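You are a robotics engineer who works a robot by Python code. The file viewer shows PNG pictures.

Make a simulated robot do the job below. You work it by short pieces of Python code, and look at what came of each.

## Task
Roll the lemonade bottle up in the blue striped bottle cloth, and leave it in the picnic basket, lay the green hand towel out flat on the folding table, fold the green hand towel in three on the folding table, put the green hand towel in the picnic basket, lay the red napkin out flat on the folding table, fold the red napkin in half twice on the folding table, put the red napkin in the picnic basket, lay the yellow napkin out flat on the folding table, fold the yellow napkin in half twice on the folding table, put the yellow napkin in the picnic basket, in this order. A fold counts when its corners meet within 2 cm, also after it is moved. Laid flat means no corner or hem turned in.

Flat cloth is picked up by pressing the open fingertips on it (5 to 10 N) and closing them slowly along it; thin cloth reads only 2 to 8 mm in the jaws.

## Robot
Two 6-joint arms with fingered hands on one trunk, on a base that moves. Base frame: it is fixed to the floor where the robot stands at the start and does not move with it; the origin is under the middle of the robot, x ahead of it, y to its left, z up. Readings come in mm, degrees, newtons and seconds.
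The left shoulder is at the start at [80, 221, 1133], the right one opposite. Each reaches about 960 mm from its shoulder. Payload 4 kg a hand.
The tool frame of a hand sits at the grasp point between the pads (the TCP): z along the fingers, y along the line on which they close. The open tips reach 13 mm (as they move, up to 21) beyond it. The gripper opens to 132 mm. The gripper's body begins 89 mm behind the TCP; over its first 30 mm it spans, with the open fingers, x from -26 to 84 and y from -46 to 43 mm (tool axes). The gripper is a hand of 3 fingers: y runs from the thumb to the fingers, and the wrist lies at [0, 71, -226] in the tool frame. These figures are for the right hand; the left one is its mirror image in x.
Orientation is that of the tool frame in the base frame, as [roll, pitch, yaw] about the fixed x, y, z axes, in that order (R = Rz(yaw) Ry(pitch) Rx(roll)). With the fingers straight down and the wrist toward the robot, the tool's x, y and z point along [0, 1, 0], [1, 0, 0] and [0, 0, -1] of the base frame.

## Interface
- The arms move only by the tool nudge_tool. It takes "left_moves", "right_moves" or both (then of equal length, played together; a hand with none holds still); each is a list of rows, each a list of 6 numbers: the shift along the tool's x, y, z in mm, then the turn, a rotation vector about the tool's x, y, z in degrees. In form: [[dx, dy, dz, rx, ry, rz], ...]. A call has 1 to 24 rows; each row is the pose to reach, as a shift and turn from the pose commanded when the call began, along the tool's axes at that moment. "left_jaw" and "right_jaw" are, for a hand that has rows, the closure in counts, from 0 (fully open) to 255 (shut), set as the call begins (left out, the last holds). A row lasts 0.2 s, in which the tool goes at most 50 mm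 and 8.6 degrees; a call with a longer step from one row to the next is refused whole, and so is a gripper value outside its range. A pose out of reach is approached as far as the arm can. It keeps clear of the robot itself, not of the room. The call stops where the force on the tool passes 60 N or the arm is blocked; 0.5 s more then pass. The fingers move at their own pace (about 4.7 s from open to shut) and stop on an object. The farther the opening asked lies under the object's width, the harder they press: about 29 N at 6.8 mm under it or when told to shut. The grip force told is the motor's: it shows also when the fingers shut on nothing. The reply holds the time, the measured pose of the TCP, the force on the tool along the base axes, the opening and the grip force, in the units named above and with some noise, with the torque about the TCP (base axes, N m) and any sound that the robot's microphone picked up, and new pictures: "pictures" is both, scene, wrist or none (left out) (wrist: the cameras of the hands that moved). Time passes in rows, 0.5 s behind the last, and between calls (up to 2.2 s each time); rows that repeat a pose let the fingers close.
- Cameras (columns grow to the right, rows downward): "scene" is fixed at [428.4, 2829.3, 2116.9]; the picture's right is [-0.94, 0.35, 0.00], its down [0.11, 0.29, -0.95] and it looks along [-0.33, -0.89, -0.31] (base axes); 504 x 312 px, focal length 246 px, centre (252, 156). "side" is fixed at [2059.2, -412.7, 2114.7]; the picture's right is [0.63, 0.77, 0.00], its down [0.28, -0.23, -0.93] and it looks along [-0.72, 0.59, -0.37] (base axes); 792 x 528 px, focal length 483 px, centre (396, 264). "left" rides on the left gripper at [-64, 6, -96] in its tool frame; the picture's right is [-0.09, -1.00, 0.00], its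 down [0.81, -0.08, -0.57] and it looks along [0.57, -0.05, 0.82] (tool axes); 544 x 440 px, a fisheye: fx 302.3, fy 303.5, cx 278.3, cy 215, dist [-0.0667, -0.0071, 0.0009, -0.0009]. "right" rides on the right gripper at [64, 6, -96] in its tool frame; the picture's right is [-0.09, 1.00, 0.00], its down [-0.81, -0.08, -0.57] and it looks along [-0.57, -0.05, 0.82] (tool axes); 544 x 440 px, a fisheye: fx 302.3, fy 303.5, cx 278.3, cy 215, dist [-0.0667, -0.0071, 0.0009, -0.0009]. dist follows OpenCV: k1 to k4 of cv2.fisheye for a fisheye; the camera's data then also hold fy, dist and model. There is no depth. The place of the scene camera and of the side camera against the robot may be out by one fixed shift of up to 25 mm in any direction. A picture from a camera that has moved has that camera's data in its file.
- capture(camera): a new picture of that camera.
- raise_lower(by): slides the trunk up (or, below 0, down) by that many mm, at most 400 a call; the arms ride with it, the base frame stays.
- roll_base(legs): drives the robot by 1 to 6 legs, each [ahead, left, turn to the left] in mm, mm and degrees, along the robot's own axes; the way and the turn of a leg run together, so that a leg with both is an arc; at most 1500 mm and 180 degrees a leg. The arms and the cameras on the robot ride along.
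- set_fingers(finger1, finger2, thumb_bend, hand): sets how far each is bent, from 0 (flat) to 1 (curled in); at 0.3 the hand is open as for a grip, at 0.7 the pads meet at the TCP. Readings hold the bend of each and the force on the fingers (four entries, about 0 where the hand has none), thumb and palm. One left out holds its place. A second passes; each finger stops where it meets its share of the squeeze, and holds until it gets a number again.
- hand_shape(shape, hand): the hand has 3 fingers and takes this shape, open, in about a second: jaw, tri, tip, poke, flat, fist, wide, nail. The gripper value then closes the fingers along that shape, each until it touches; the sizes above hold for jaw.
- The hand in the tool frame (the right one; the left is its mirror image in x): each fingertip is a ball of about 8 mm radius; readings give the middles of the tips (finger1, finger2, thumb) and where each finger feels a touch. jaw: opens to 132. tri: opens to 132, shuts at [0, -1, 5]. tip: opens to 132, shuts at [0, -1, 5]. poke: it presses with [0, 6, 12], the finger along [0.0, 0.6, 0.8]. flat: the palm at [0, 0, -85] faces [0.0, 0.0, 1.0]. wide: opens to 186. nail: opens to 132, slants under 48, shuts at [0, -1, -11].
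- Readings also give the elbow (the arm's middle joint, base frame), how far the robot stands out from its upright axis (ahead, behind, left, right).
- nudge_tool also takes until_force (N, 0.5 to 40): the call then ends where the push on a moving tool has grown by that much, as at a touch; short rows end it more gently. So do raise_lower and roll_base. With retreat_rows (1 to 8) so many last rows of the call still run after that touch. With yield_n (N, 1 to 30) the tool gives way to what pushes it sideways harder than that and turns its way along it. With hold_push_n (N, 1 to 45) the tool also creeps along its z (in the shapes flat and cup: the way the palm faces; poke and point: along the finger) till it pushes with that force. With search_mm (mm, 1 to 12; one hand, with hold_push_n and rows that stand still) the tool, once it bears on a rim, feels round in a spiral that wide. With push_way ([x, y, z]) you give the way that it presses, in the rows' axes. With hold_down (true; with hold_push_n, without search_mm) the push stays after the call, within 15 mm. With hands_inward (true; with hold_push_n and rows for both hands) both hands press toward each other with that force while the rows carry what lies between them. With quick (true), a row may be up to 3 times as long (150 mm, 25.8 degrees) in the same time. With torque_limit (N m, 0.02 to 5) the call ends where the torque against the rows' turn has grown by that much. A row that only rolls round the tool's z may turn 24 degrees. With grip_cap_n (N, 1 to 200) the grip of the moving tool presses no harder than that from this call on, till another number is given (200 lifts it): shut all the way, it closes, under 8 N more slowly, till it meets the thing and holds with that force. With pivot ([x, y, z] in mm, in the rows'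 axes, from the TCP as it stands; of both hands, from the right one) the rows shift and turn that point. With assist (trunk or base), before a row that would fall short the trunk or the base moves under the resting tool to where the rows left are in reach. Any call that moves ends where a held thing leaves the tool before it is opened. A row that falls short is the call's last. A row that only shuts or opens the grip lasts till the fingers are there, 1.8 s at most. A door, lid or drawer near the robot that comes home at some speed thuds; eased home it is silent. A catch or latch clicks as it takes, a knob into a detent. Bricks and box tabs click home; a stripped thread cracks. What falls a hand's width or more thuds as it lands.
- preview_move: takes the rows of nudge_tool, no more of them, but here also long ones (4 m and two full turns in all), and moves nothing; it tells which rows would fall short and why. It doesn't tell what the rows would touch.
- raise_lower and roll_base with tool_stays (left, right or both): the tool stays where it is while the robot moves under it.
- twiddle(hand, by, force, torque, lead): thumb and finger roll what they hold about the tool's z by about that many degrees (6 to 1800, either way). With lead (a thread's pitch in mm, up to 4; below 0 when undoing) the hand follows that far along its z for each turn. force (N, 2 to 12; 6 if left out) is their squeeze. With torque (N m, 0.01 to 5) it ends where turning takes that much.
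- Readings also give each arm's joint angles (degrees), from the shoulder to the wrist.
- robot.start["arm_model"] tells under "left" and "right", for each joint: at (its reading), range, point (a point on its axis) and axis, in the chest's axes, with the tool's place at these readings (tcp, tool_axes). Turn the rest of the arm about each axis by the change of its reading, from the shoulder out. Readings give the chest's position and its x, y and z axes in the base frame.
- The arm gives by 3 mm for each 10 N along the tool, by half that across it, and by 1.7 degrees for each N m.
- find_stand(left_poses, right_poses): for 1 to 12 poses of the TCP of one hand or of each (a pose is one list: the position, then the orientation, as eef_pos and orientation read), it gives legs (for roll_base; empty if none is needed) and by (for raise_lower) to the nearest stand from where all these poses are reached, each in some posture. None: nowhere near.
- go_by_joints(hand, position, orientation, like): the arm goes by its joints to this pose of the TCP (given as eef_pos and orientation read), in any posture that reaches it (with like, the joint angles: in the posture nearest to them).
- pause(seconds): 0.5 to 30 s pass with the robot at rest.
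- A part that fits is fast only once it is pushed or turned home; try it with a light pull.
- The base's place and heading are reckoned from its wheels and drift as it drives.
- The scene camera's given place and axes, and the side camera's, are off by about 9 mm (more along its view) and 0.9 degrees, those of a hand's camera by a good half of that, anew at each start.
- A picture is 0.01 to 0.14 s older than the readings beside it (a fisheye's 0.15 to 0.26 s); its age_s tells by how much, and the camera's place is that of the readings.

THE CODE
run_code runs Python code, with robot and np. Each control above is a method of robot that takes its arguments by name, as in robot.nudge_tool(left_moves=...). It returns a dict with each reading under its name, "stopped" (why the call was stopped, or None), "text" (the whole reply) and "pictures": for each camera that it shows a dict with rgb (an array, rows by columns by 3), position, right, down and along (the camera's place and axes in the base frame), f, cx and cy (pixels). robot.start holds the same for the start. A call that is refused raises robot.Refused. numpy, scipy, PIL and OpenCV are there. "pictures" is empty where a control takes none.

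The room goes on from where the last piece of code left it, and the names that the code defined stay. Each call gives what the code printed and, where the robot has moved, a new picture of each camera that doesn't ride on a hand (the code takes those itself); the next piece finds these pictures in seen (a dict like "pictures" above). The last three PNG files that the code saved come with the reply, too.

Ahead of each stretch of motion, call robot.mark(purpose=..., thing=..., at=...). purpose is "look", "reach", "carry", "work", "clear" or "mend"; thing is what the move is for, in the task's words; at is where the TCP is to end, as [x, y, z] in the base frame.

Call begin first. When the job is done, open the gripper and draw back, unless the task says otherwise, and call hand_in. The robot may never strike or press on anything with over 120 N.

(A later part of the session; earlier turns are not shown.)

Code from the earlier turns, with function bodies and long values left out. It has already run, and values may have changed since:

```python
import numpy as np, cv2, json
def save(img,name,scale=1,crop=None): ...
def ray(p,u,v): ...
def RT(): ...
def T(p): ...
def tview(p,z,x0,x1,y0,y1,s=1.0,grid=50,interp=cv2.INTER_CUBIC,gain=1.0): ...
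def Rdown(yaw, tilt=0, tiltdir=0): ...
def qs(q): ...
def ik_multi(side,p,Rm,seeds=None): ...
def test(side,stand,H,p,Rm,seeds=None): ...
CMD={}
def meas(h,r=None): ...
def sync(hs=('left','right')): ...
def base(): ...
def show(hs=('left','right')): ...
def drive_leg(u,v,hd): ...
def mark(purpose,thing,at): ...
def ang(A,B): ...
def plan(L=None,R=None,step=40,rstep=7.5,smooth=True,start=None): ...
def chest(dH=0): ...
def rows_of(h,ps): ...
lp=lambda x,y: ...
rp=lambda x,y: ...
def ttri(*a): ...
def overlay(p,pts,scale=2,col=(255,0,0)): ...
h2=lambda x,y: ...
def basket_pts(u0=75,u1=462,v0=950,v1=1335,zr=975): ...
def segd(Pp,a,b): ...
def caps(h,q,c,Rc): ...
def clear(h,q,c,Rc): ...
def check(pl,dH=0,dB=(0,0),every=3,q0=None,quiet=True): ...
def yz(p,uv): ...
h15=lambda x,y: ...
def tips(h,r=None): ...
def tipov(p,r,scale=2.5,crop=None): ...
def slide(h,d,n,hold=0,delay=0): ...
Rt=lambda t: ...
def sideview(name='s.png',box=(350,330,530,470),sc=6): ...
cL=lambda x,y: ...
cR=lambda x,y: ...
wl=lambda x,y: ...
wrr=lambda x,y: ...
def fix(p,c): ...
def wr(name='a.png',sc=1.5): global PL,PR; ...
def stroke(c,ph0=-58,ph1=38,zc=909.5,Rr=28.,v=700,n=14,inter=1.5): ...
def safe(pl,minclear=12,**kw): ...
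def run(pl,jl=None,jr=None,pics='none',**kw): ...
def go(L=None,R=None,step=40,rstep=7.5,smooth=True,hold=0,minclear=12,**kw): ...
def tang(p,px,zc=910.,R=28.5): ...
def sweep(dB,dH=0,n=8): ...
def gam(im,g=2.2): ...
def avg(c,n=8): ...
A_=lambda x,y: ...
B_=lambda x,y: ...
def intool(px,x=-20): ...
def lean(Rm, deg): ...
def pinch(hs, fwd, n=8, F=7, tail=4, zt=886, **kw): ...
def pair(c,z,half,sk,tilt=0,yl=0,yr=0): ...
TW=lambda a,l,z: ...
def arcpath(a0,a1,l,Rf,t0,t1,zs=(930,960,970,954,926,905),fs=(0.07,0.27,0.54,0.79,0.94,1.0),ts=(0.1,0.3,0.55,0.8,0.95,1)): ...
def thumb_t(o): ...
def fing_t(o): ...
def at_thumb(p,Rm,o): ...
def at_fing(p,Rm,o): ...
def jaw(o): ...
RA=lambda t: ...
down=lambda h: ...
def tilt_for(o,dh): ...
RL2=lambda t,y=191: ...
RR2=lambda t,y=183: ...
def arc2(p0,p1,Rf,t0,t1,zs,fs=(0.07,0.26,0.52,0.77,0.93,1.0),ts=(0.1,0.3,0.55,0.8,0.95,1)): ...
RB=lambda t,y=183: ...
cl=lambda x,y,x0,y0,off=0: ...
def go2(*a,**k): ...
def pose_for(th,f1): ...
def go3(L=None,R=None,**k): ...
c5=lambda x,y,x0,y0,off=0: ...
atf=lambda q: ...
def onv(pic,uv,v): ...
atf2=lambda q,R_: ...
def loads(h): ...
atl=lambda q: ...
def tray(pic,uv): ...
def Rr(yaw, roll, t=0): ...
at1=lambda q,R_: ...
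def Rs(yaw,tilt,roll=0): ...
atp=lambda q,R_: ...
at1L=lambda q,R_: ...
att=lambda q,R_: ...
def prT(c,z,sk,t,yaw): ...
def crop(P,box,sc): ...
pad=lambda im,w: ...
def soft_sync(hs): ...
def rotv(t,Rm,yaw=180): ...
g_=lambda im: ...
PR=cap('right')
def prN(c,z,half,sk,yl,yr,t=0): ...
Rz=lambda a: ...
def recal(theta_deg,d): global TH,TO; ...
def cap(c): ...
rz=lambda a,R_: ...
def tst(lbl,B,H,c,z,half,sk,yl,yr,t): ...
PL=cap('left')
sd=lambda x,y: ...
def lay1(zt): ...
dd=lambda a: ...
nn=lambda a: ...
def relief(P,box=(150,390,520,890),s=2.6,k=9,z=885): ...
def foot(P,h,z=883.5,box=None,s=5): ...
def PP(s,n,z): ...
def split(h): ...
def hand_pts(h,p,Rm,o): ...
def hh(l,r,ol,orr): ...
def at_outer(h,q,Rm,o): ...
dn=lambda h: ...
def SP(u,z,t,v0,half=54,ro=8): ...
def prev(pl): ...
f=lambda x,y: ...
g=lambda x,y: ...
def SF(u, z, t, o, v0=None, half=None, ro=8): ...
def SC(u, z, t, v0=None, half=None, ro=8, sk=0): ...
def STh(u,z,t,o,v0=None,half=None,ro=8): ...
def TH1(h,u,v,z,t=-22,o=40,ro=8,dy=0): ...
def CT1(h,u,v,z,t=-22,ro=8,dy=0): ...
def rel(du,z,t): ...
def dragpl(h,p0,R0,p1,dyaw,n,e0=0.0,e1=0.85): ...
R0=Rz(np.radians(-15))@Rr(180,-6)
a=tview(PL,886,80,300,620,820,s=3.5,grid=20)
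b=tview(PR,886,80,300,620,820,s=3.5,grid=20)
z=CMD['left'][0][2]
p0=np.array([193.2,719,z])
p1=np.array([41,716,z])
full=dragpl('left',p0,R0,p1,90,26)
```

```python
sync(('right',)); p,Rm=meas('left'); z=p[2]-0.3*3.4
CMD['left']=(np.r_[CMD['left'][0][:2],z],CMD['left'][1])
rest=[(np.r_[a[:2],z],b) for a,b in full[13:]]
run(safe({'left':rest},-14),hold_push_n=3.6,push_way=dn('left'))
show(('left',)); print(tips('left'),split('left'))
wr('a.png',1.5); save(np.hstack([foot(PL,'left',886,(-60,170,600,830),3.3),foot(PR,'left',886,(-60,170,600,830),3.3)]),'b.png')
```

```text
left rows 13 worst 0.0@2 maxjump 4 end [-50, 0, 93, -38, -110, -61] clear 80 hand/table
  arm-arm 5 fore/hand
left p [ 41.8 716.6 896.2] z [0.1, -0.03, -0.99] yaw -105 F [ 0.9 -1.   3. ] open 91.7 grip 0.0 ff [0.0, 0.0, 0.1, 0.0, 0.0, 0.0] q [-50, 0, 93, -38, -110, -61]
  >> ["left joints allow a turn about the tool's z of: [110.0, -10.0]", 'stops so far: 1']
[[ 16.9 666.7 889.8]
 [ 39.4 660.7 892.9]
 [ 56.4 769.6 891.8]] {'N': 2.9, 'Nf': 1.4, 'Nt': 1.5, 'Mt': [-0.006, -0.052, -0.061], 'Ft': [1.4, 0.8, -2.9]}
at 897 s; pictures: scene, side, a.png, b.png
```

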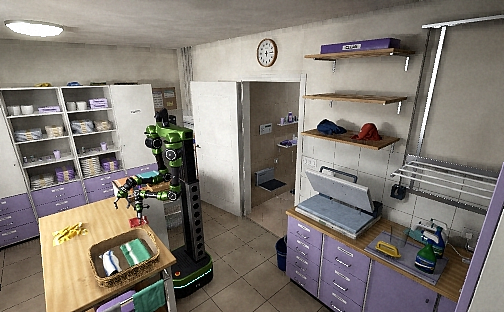

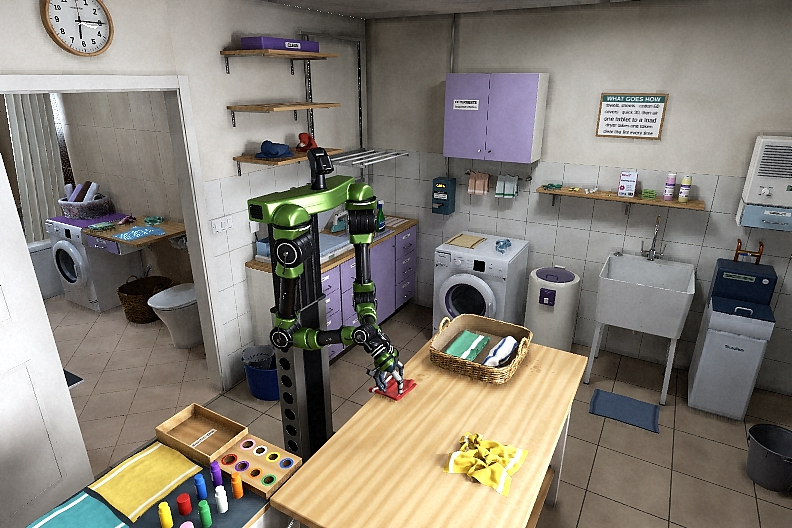

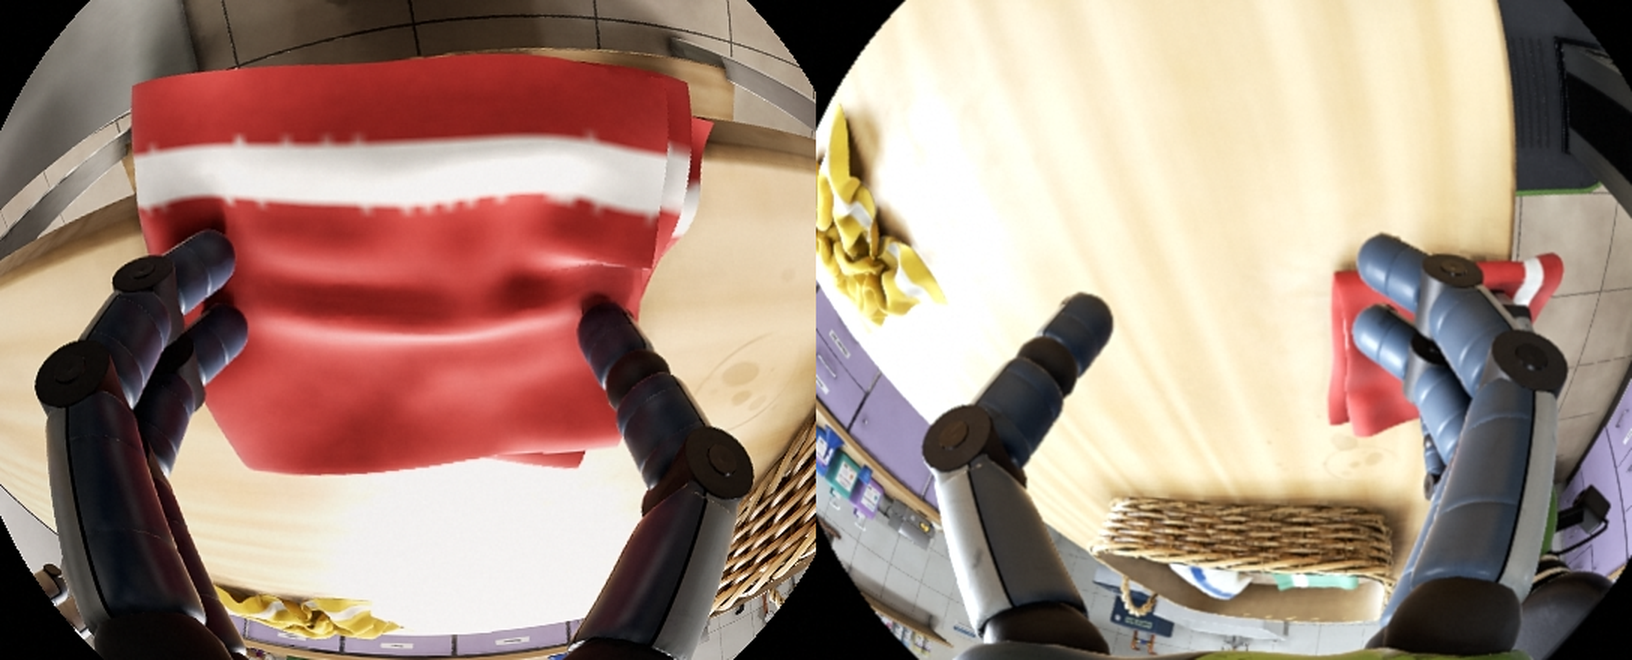

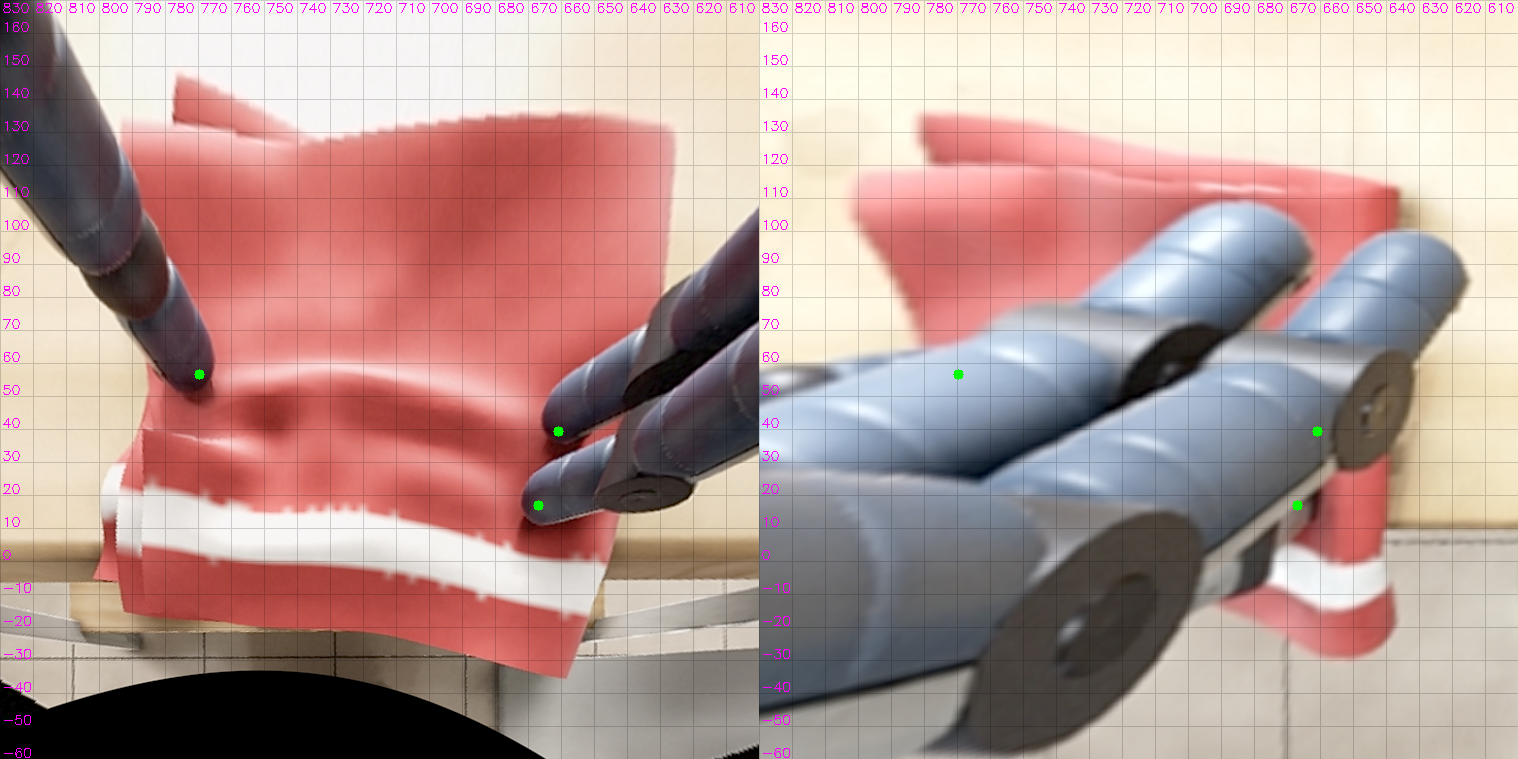

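```python
mark('clear','red napkin',(35,722,920))
sync(('left',)); p,Rm=CMD['left']
go([((p[0],p[1],908),Rm),((34,722,922),Rz(np.radians(4))@Rm)],None,step=[6,10],minclear=-14)
show(('left',)); print(tips('left'))
wr('a.png',1.5); save(np.hstack([foot(PL,'left',886,(-60,170,600,830),3.3),foot(PR,'left',886,(-60,170,600,830),3.3)]),'b.png')
```

```text
left rows 4 worst 1.8@3 maxjump 2 end [-49, -1, 98, -38, -115, -60] clear 85 hand/table
  arm-arm -1 fore/fore
Traceback (most recent call last):
  File "code353", line 3, in <module>
    go([((p[0],p[1],908),Rm),((34,722,922),Rz(np.radians(4))@Rm)],None,step=[6,10],minclear=-14)
    ~~^^^^^^^^^^^^^^^^^^^^^^^^^^^^^^^^^^^^^^^^^^^^^^^^^^^^^^^^^^^^^^^^^^^^^^^^^^^^^^^^^^^^^^^^^^
  File "code32", line 33, in go
    return run(safe(pl,minclear),**kw)
               ~~~~^^^^^^^^^^^^^
  File "code32", line 12, in safe
    if 'arm-arm' in w and float(w[1])<0: raise RuntimeError('arms too close')
                                         ^^^^^^^^^^^^^^^^^^^^^^^^^^^^^^^^^^^^
RuntimeError: arms too close
at 897 s; pictures: none, as the robot has not moved
```

```python
sync(); p,Rm=CMD['left']; pr,Rrr=CMD['right']
RL=Rr(180,-6); RR=Rr(180,6)
Lw=[((p[0],p[1],912),Rm),((40,745,935),Rz(np.radians(-35))@Rm),((38,772,935),RL),((36,772,928),RL)]
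Rw=[(pr,Rrr),((115,572,990),Rrr),((62,635,955),Rz(np.radians(-4))@RR),((36,664,928),RR)]
pl=plan(Lw,Rw,step=[8,25,30,20]); safe(pl,-14)
print(min(hh(a,b,92-6*i if i<12 else 20,70) for i,(a,b) in enumerate(zip(pl['left'],pl['right']))))
mark('reach','red napkin',(36,772,928))
run({h:pl[h][:3] for h in pl}); run({h:pl[h][3:] for h in pl},jl=jaw(30),jr=jaw(30))
show()
wr('a.png',1.5); save(np.hstack([tview(PL,886,-60,170,610,830,s=3.3,grid=20),tview(PR,886,-60,170,610,830,s=3.3,grid=20)]),'b.png')
```

```text
left rows 15 worst 0.0@7 maxjump 9 end [-35, -18, 116, -20, -62, -139] clear 89 hand/table
right rows 15 worst 0.0@3 maxjump 3 end [-33, -20, 116, -19, -61, -141] clear 112 hand/table
  arm-arm 1 fore/fore
65.3717322839946
left p [ 34.9 772.8 926.8] z [-0.0, -0.1, -0.99] yaw 180 F [0.  0.3 0.2] open 29.4 grip 0.1 ff [0.1, 0.0, 0.0, 0.1, 0.0, 0.0] q [-35, -19, 116, -20, -61, -140]
right p [ 35.8 665.5 928.8] z [0.01, 0.11, -0.99] yaw 180 F [ 0.4 -0.7 -0.3] open 29.6 grip 0.0 ff [0.0, 0.1, 0.0, 0.0, 0.1, 0.1] q [-33, -20, 117, -19, -60, -141]
  >> ["left joints allow a turn about the tool's z of: [20.0, -80.0]", "right joints allow a turn about the tool's z of: [80.0, -20.0]", 'stops so far: 1']
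at 901 s; pictures: scene, side, a.png, b.png
```

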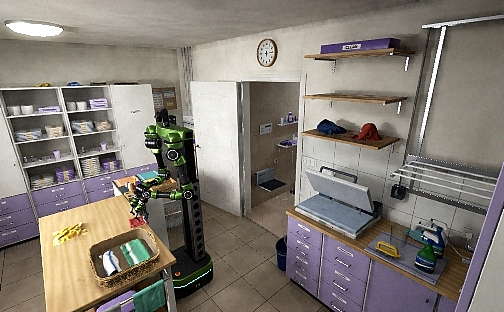

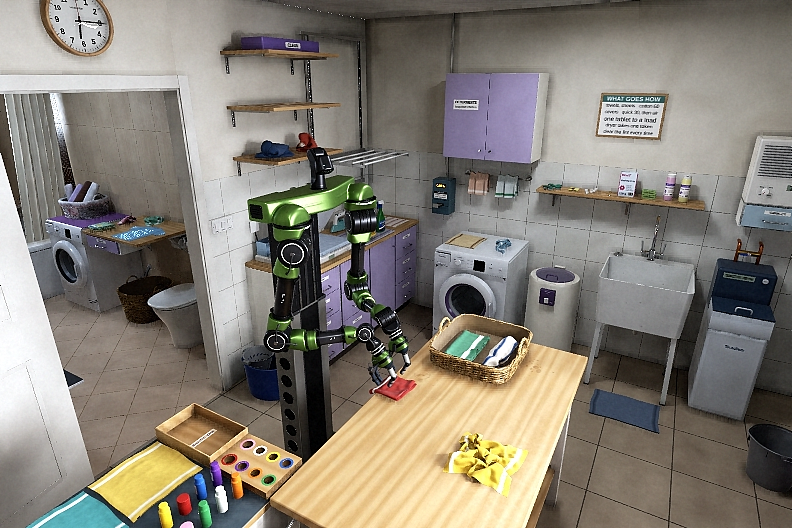

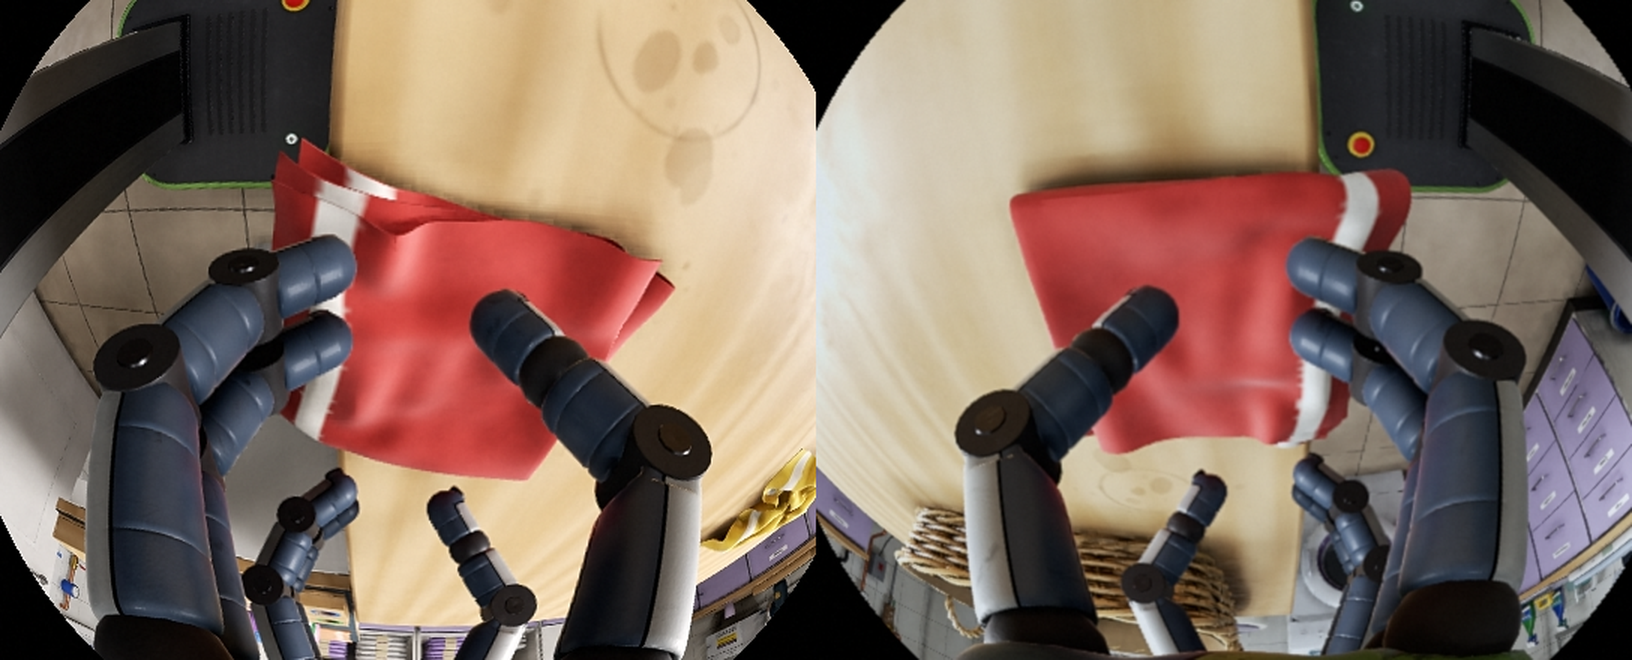

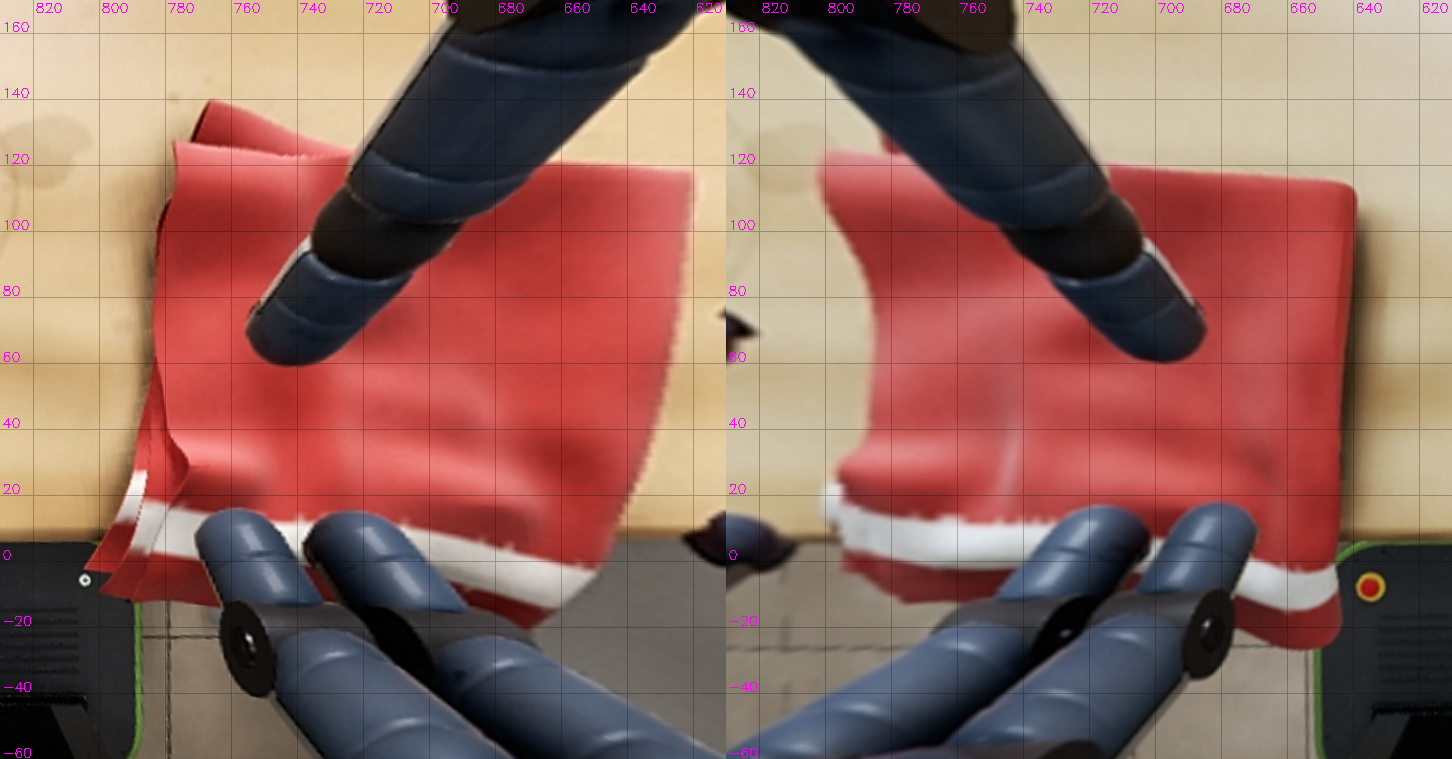

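```python
RL=Rr(180,-4); RR=Rr(180,4)
mark('reach','red napkin',(68,768,897))
go([((60,769,920),RL),((68,768,908),RL)],[((39,664,920),RR),((40,663,908),RR)],step=[8,6],minclear=-14,jl=jaw(14),jr=jaw(14))
run(plan([((68,768,894),RL)],[((40,663,894),RR)],step=3),until_force=3)
show(); print(tips('left'),tips('right'))
soft_sync(('left','right'))
c=np.array([40,663,0.]); pl={}
for h in('left','right'):
    p,Rm=CMD[h]; Rm={'left':RL,'right':RR}[h]; CMD[h]=(p,Rm)
    pl[h]=[(p,Rm)]*3+[(c+Rz(np.radians(a))@(p-c),Rz(np.radians(a))@Rm) for a in np.linspace(0,10,9)[1:]]
mark('carry','red napkin',pl['left'][-1][0])
run(safe(pl,-14),hold_push_n=3.7)
show(); print(tips('left'),tips('right'))
wr('a.png',1.5); save(np.hstack([tview(PL,886,-60,170,610,830,s=3.3,grid=20),tview(PR,886,-60,170,610,830,s=3.3,grid=20)]),'b.png')
```

```text
left rows 6 worst 0.0@1 maxjump 2 end [-33, -13, 108, -21, -60, -141] clear 85 cam/basket
right rows 6 worst 0.0@1 maxjump 1 end [-33, -18, 112, -21, -59, -140] clear 93 hand/table
  arm-arm 18 fore/fore
STOPPED stopped in row 5 (left hand): the force on the tool changed by as much as was asked; the commanded pose now lies on the row's line, as far along as the tool got
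left p [ 67.5 768.5 897.2] z [-0.0, -0.07, -1.0] yaw 180 F [-0.5  0.2  2. ] open 13.6 grip 0.2 ff [0.1, 0.0, 0.1, 0.0, 0.0, 0.0] q [-34, -14, 107, -21, -58, -140]
right p [ 39.8 664.1 897.8] z [0.0, 0.08, -1.0] yaw 180 F [ 0.3 -0.5  0.7] open 12.8 grip 0.1 ff [0.0, 0.1, 0.0, 0.1, 0.0, 0.1] q [-34, -19, 111, -21, -58, -139]
  >> ["left joints allow a turn about the tool's z of: [20.0, -90.0]", "right joints allow a turn about the tool's z of: [50.0, -20.0]", 'stops so far: 1', "stopped in row 5 (left hand): the force on the tool changed by as much as was asked; the commanded pose now lies on the row's line, as far along as the tool got"]
[[ 53.7 780.3 891. ]
 [ 51.8 756.3 893. ]
 [ 83.5 769.  893.3]] [[ 26.1 652.2 892.6]
 [ 25.1 676.5 893.4]
 [ 55.4 664.9 893.9]]
left rows 11 worst 0.0@8 maxjump 2 end [-37, -15, 108, -29, -64, -125] clear 81 cam/basket
right rows 11 worst 0.0@10 maxjump 2 end [-31, -19, 111, -13, -54, -154] clear 82 hand/table
  arm-arm 19 fore/fore
left p [ 48.5 771.4 896.8] z [0.01, -0.07, -1.0] yaw -170 F [-0.3 -0.1  3.1] open 15.4 grip 9.7 ff [0.0, 0.0, 0.1, 0.0, 0.0, 0.0] q [-37, -15, 108, -29, -64, -125]
right p [ 39.3 664.4 897.1] z [-0.02, 0.07, -1.0] yaw -170 F [-0.7 -0.4  3.6] open 13.6 grip 0.0 ff [0.0, 0.0, 0.0, 0.1, 0.0, 0.1] q [-31, -19, 111, -13, -54, -154]
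  >> ["left joints allow a turn about the tool's z of: [30.0, -80.0]", "right joints allow a turn about the tool's z of: [50.0, -10.0]", 'stops so far: 1']
[[ 33.5 780.4 890.8]
 [ 36.2 756.7 893.4]
 [ 64.2 774.3 892.9]] [[ 27.9 650.2 892. ]
 [ 22.6 674.  892.7]
 [ 54.5 668.  893.1]]
at 908 s; pictures: scene, side, a.png, b.png
```

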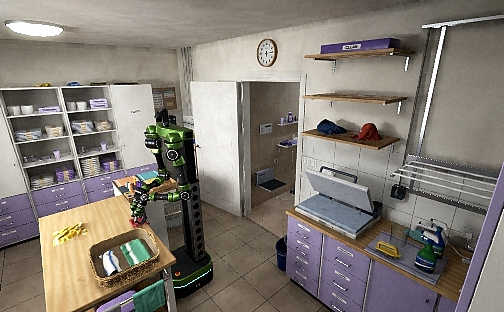

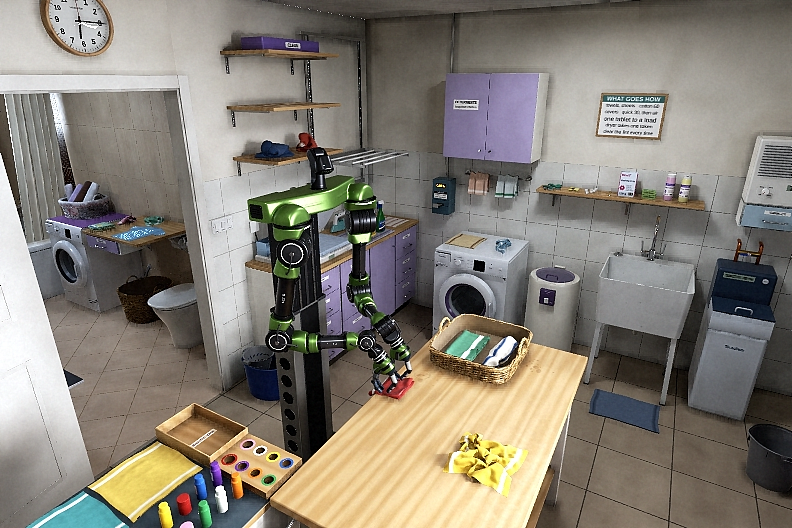

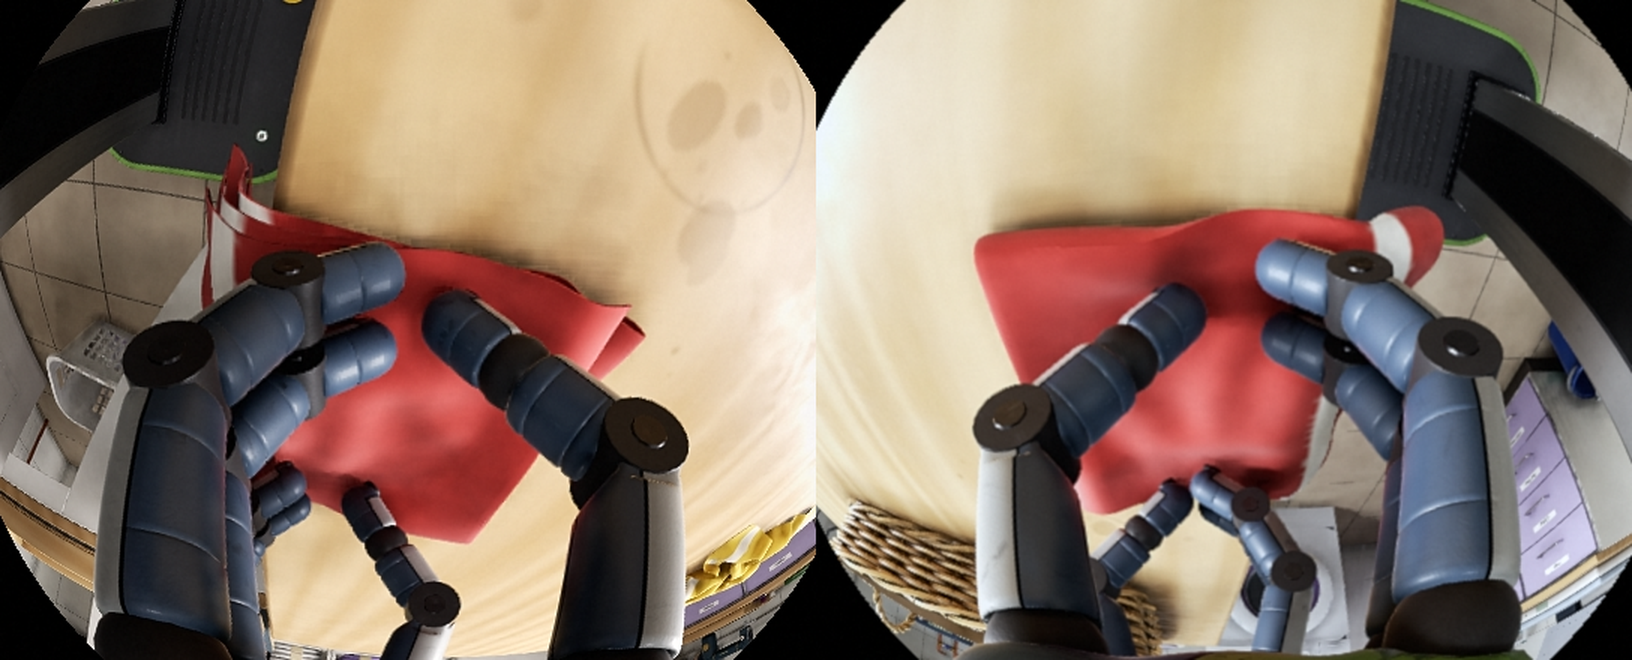

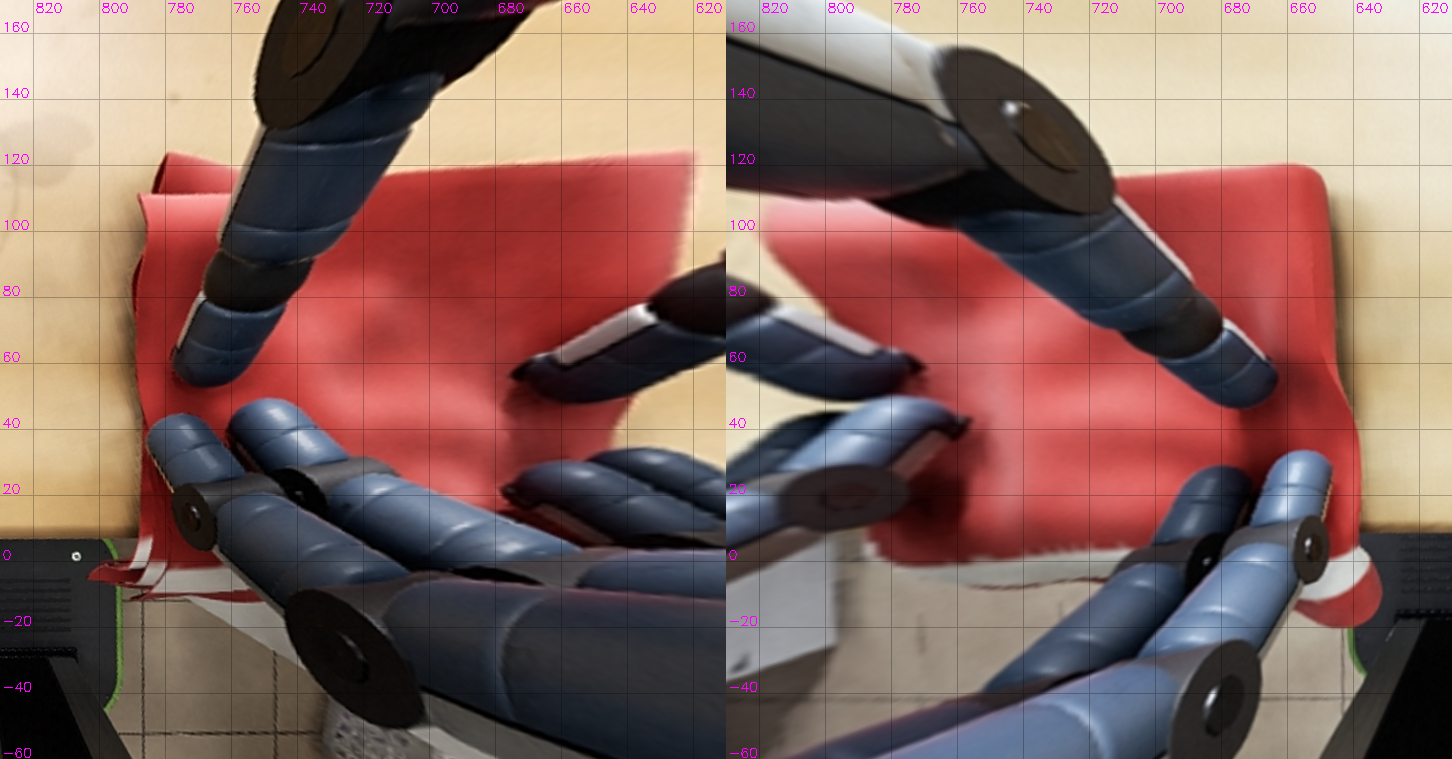

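```python
V0=709.5; HF=52.5
sync()
mark('reach','red napkin',SF(-50,855,45,70)[0][0])
up={h:(CMD[h][0]+[0,0,14],CMD[h][1]) for h in('left','right')}
go([up['left']],[up['right']],step=7,minclear=-14)
wp=[SP(12,942,14,V0+3,HF),SF(-60,892,36,70),SF(-52,858,45,70)]
pl=plan([w[0] for w in wp],[w[1] for w in wp],step=[22,22,14],rstep=6)
safe(pl,-30)
run(pl,jl=jaw(70),jr=jaw(70))
show(); print(tips('left'),tips('right'))
wr('a.png',1.5)
```

```text
left rows 2 worst 0.0@1 maxjump 1 end [-37, -15, 110, -28, -66, -127] clear 89 hand/table
right rows 2 worst 0.0@1 maxjump 1 end [-31, -19, 113, -12, -56, -154] clear 89 hand/table
  arm-arm 17 fore/fore
left rows 9 worst 0.0@0 maxjump 14 end [-84, -29, 96, -90, -77, -62] clear 88 hand/table
right rows 9 worst 0.0@4 maxjump 16 end [-83, -33, 98, -91, -76, -59] clear 88 hand/table
  arm-arm 27 fore/fore
left p [-26.  763.  889.6] z [0.7, -0.14, -0.7] yaw 180 F [ 1.5 -0.3  1.2] open 69.6 grip 0.1 ff [0.0, 0.1, 0.0, 0.1, 0.0, 0.0] q [-84, -29, 96, -90, -77, -61]
right p [-25.2 656.  890.2] z [0.71, 0.14, -0.69] yaw 180 F [ 0.1 -1.3 -1.4] open 70.1 grip 0.2 ff [0.0, 0.0, 0.0, 0.0, 0.0, 0.0] q [-83, -32, 97, -92, -77, -59]
  >> ["left joints allow a turn about the tool's z of: [150.0, -360.0]", "right joints allow a turn about the tool's z of: [270.0, -60.0]", 'stops so far: 1']
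[[-50.7 775.  855.2]
 [-54.6 750.5 856.2]
 [  8.  763.1 918.2]] [[-50.5 646.  855.9]
 [-53.  669.1 857.8]
 [  8.3 657.3 918.9]]
at 912 s; pictures: scene, side, a.png
```

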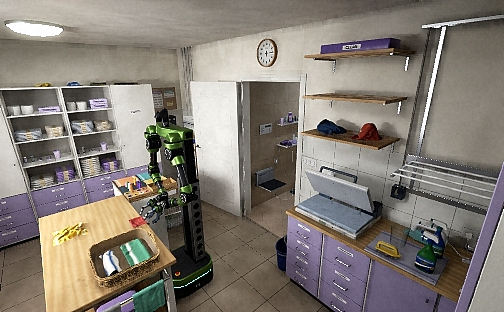

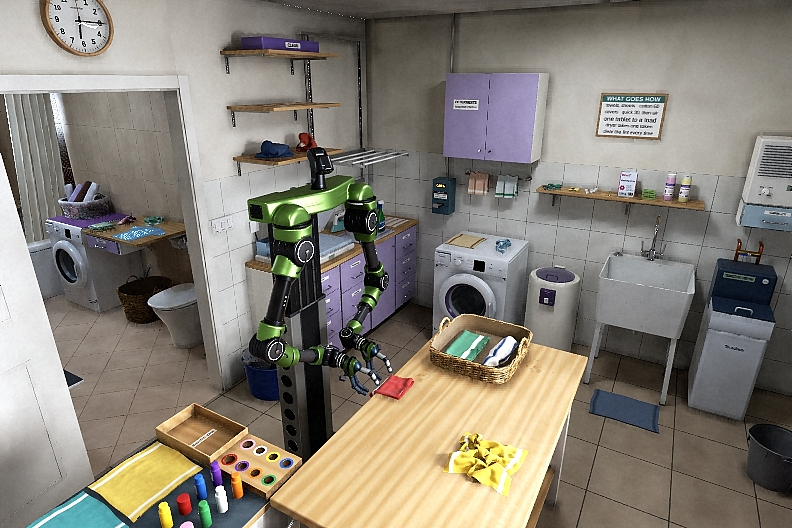

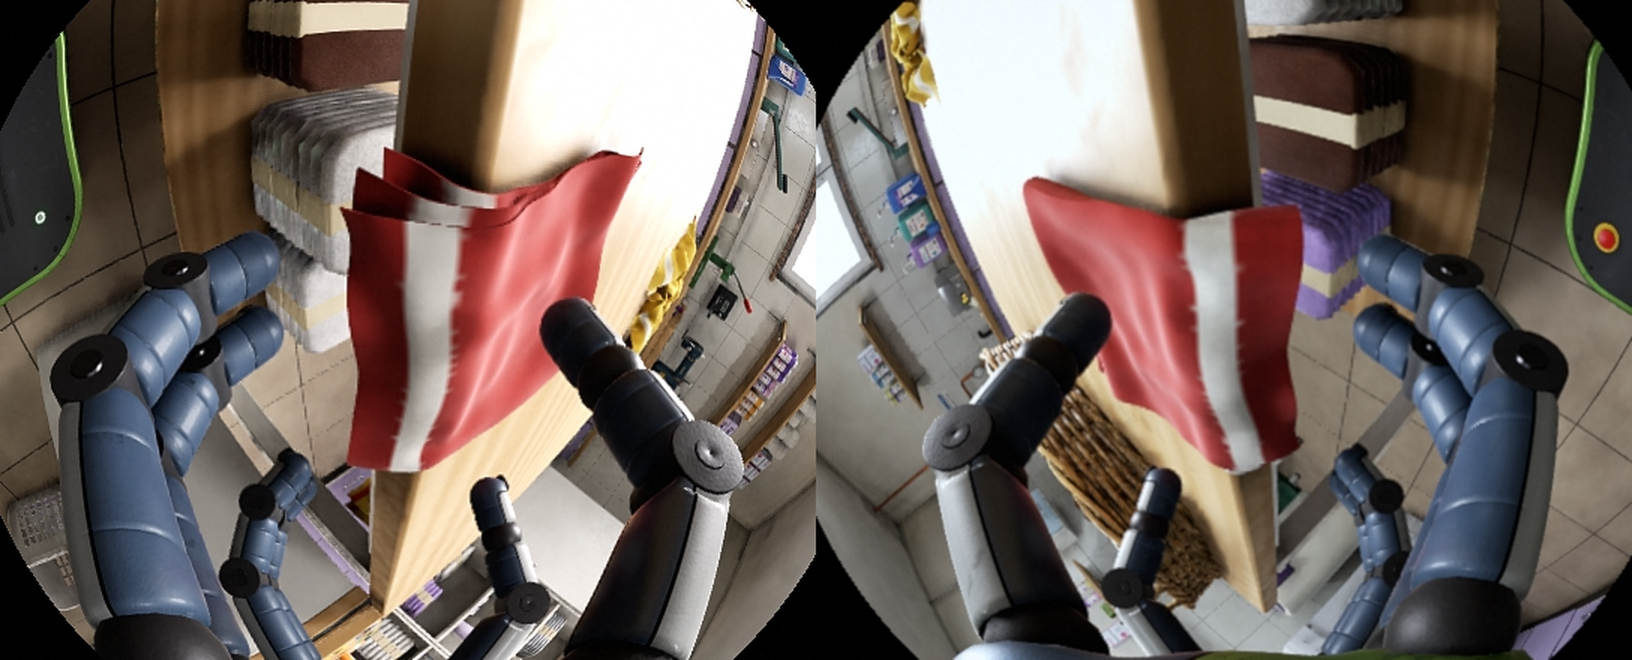

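```python
PL['rgb']=avg('left'); PR['rgb']=avg('right')
save(np.hstack([g_(crop(PL,(215,80,365,180),6)),g_(crop(PR,(260,260,350,360),6))]),'a.png')
save(np.hstack([g_(crop(PL,(215,260,305,360),6)),g_(crop(PR,(215,100,365,200),6))]),'b.png')
```

```text
at 912 s; pictures: a.png, b.png
```

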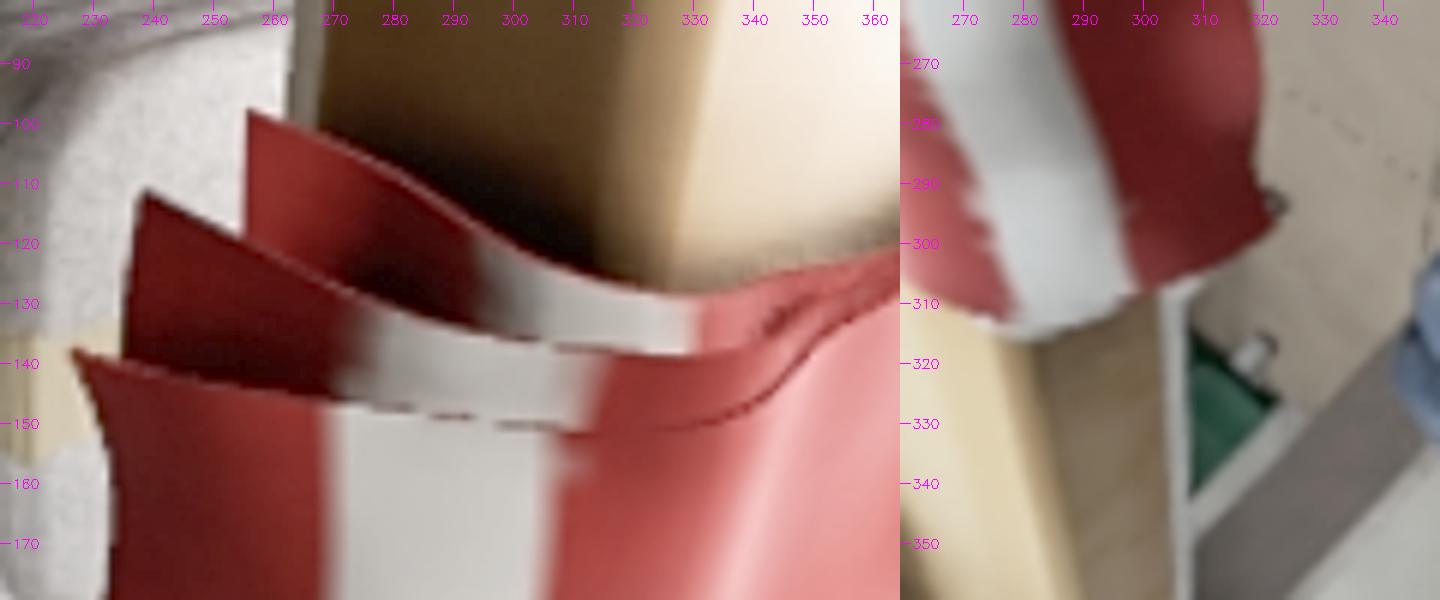

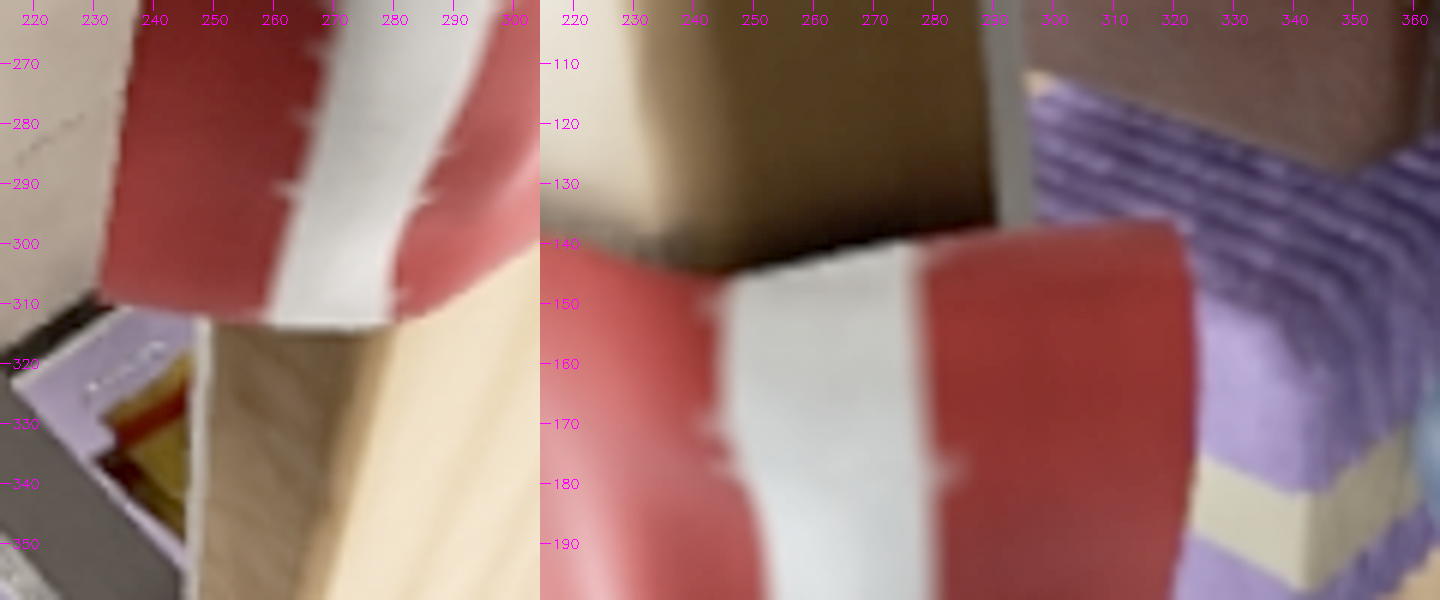

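```python
print('top',ttri((PL,(226.5,137.5)),(PR,(322.5,297))))
print('loop',ttri((PL,(231,309)),(PR,(320,136.5))))
print('top stripe lo',ttri((PL,(269,146)),(PR,(299,308.5))), 'hi',ttri((PL,(307,151)),(PR,(280,314))))
print('loop stripe lo',ttri((PL,(259,313)),(PR,(277,139.5))), 'hi',ttri((PL,(280,313)),(PR,(245,146))))
for nm,px in [('top',(226.5,137.5)),('3rd',(239,111)),('2nd',(256,97.5))]:
    o_,d_=ray(PL,*px); o_=T(o_); d_=np.array(d_)@RT()
    print(nm,[np.round(o_+d_*(uu-o_[0])/d_[0],1).tolist() for uu in(-8,-12,-16,-20)])
# table face: bottom edge & shading line
print('edge lo',ttri((PL,(249,330)),(PR,(289.5,120))))
```

```text
top (array([-21.4, 776.7, 852.8]), array([0.3, 0.3]))
loop (array([-23.2, 637.6, 858.4]), array([0.8, 0.8]))
top stripe lo (array([-13.6, 778.6, 871.4]), array([0.2, 0.2])) hi (array([ -5.3, 780.1, 884.2]), array([0.1, 0.1]))
loop stripe lo (array([ -9.8, 637.1, 873.2]), array([0.7, 0.7])) hi (array([  1. , 639.2, 883.4]), array([1.5, 1.5]))
top [[-8.0, 763.9, 834.1], [-12.0, 767.7, 839.6], [-16.0, 771.4, 845.0], [-20.0, 775.2, 850.4]]
3rd [[-8.0, 782.7, 843.4], [-12.0, 785.5, 848.4], [-16.0, 788.4, 853.4], [-20.0, 791.2, 858.4]]
2nd [[-8.0, 793.4, 854.5], [-12.0, 795.7, 859.0], [-16.0, 798.0, 863.4], [-20.0, 800.4, 867.8]]
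edge lo (array([-20.8, 623.8, 875.2]), array([0.4, 0.4]))
at 912 s; pictures: none, as the robot has not moved
```

```python
def THp(h,u,v,z,t=45,o=70,ro=8): return at_thumb((u,v,z),rotv(t,Rr(180,-ro if h=='left' else ro)),o)
mark('work','red napkin',THp('left',26,769,894.3)[0])
go([THp('left',17,766,906),THp('left',18,766,894.3)],None,step=[7,3],minclear=-30,hold=1)
show(('left',)); print(tips('left')); P0=cap('left')
go([THp('left',24,768,894.3)],None,step=1.5,minclear=-30)
show(('left',)); print(tips('left')); P1=cap('left')
save(np.hstack([g_(crop(P0,(200,70,440,260),3)),g_(crop(P1,(200,70,440,260),3))]),'a.png')
save(np.hstack([tview(P,885,-40,140,700,820,s=4,grid=10) for P in (PL,P0,P1)]),'b.png')
```

```text
left rows 8 worst 0.0@3 maxjump 2 end [-80, -27, 90, -93, -73, -57] clear 64 hand/table
  arm-arm 44 hand/hand
left p [-15.3 767.2 864.5] z [0.7, -0.14, -0.7] yaw 180 F [ 1.2 -0.2  1. ] open 69.7 grip 0.0 ff [0.0, 0.0, 0.0, 0.0, 0.0, 0.1] q [-80, -27, 90, -93, -73, -57]
  >> ["left joints allow a turn about the tool's z of: [60.0, -270.0]", 'stops so far: 1']
[[-40.  779.1 830.1]
 [-43.9 754.7 831.1]
 [ 18.8 767.4 893.1]]
left rows 5 worst 0.0@0 maxjump 1 end [-77, -27, 90, -94, -71, -57] clear 59 hand/table
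  arm-arm 49 hand/hand
left p [ -9.8 768.5 864.4] z [0.7, -0.14, -0.7] yaw 180 F [ 1.  -0.2  1.5] open 69.7 grip 0.0 ff [0.1, 0.0, 0.1, 0.1, 0.0, 0.1] q [-78, -27, 90, -94, -71, -57]
  >> ["left joints allow a turn about the tool's z of: [60.0, -270.0]", 'stops so far: 1']
[[-34.6 780.4 830. ]
 [-38.4 756.  831. ]
 [ 24.2 768.6 893. ]]
at 915 s; pictures: scene, side, a.png, b.png
```

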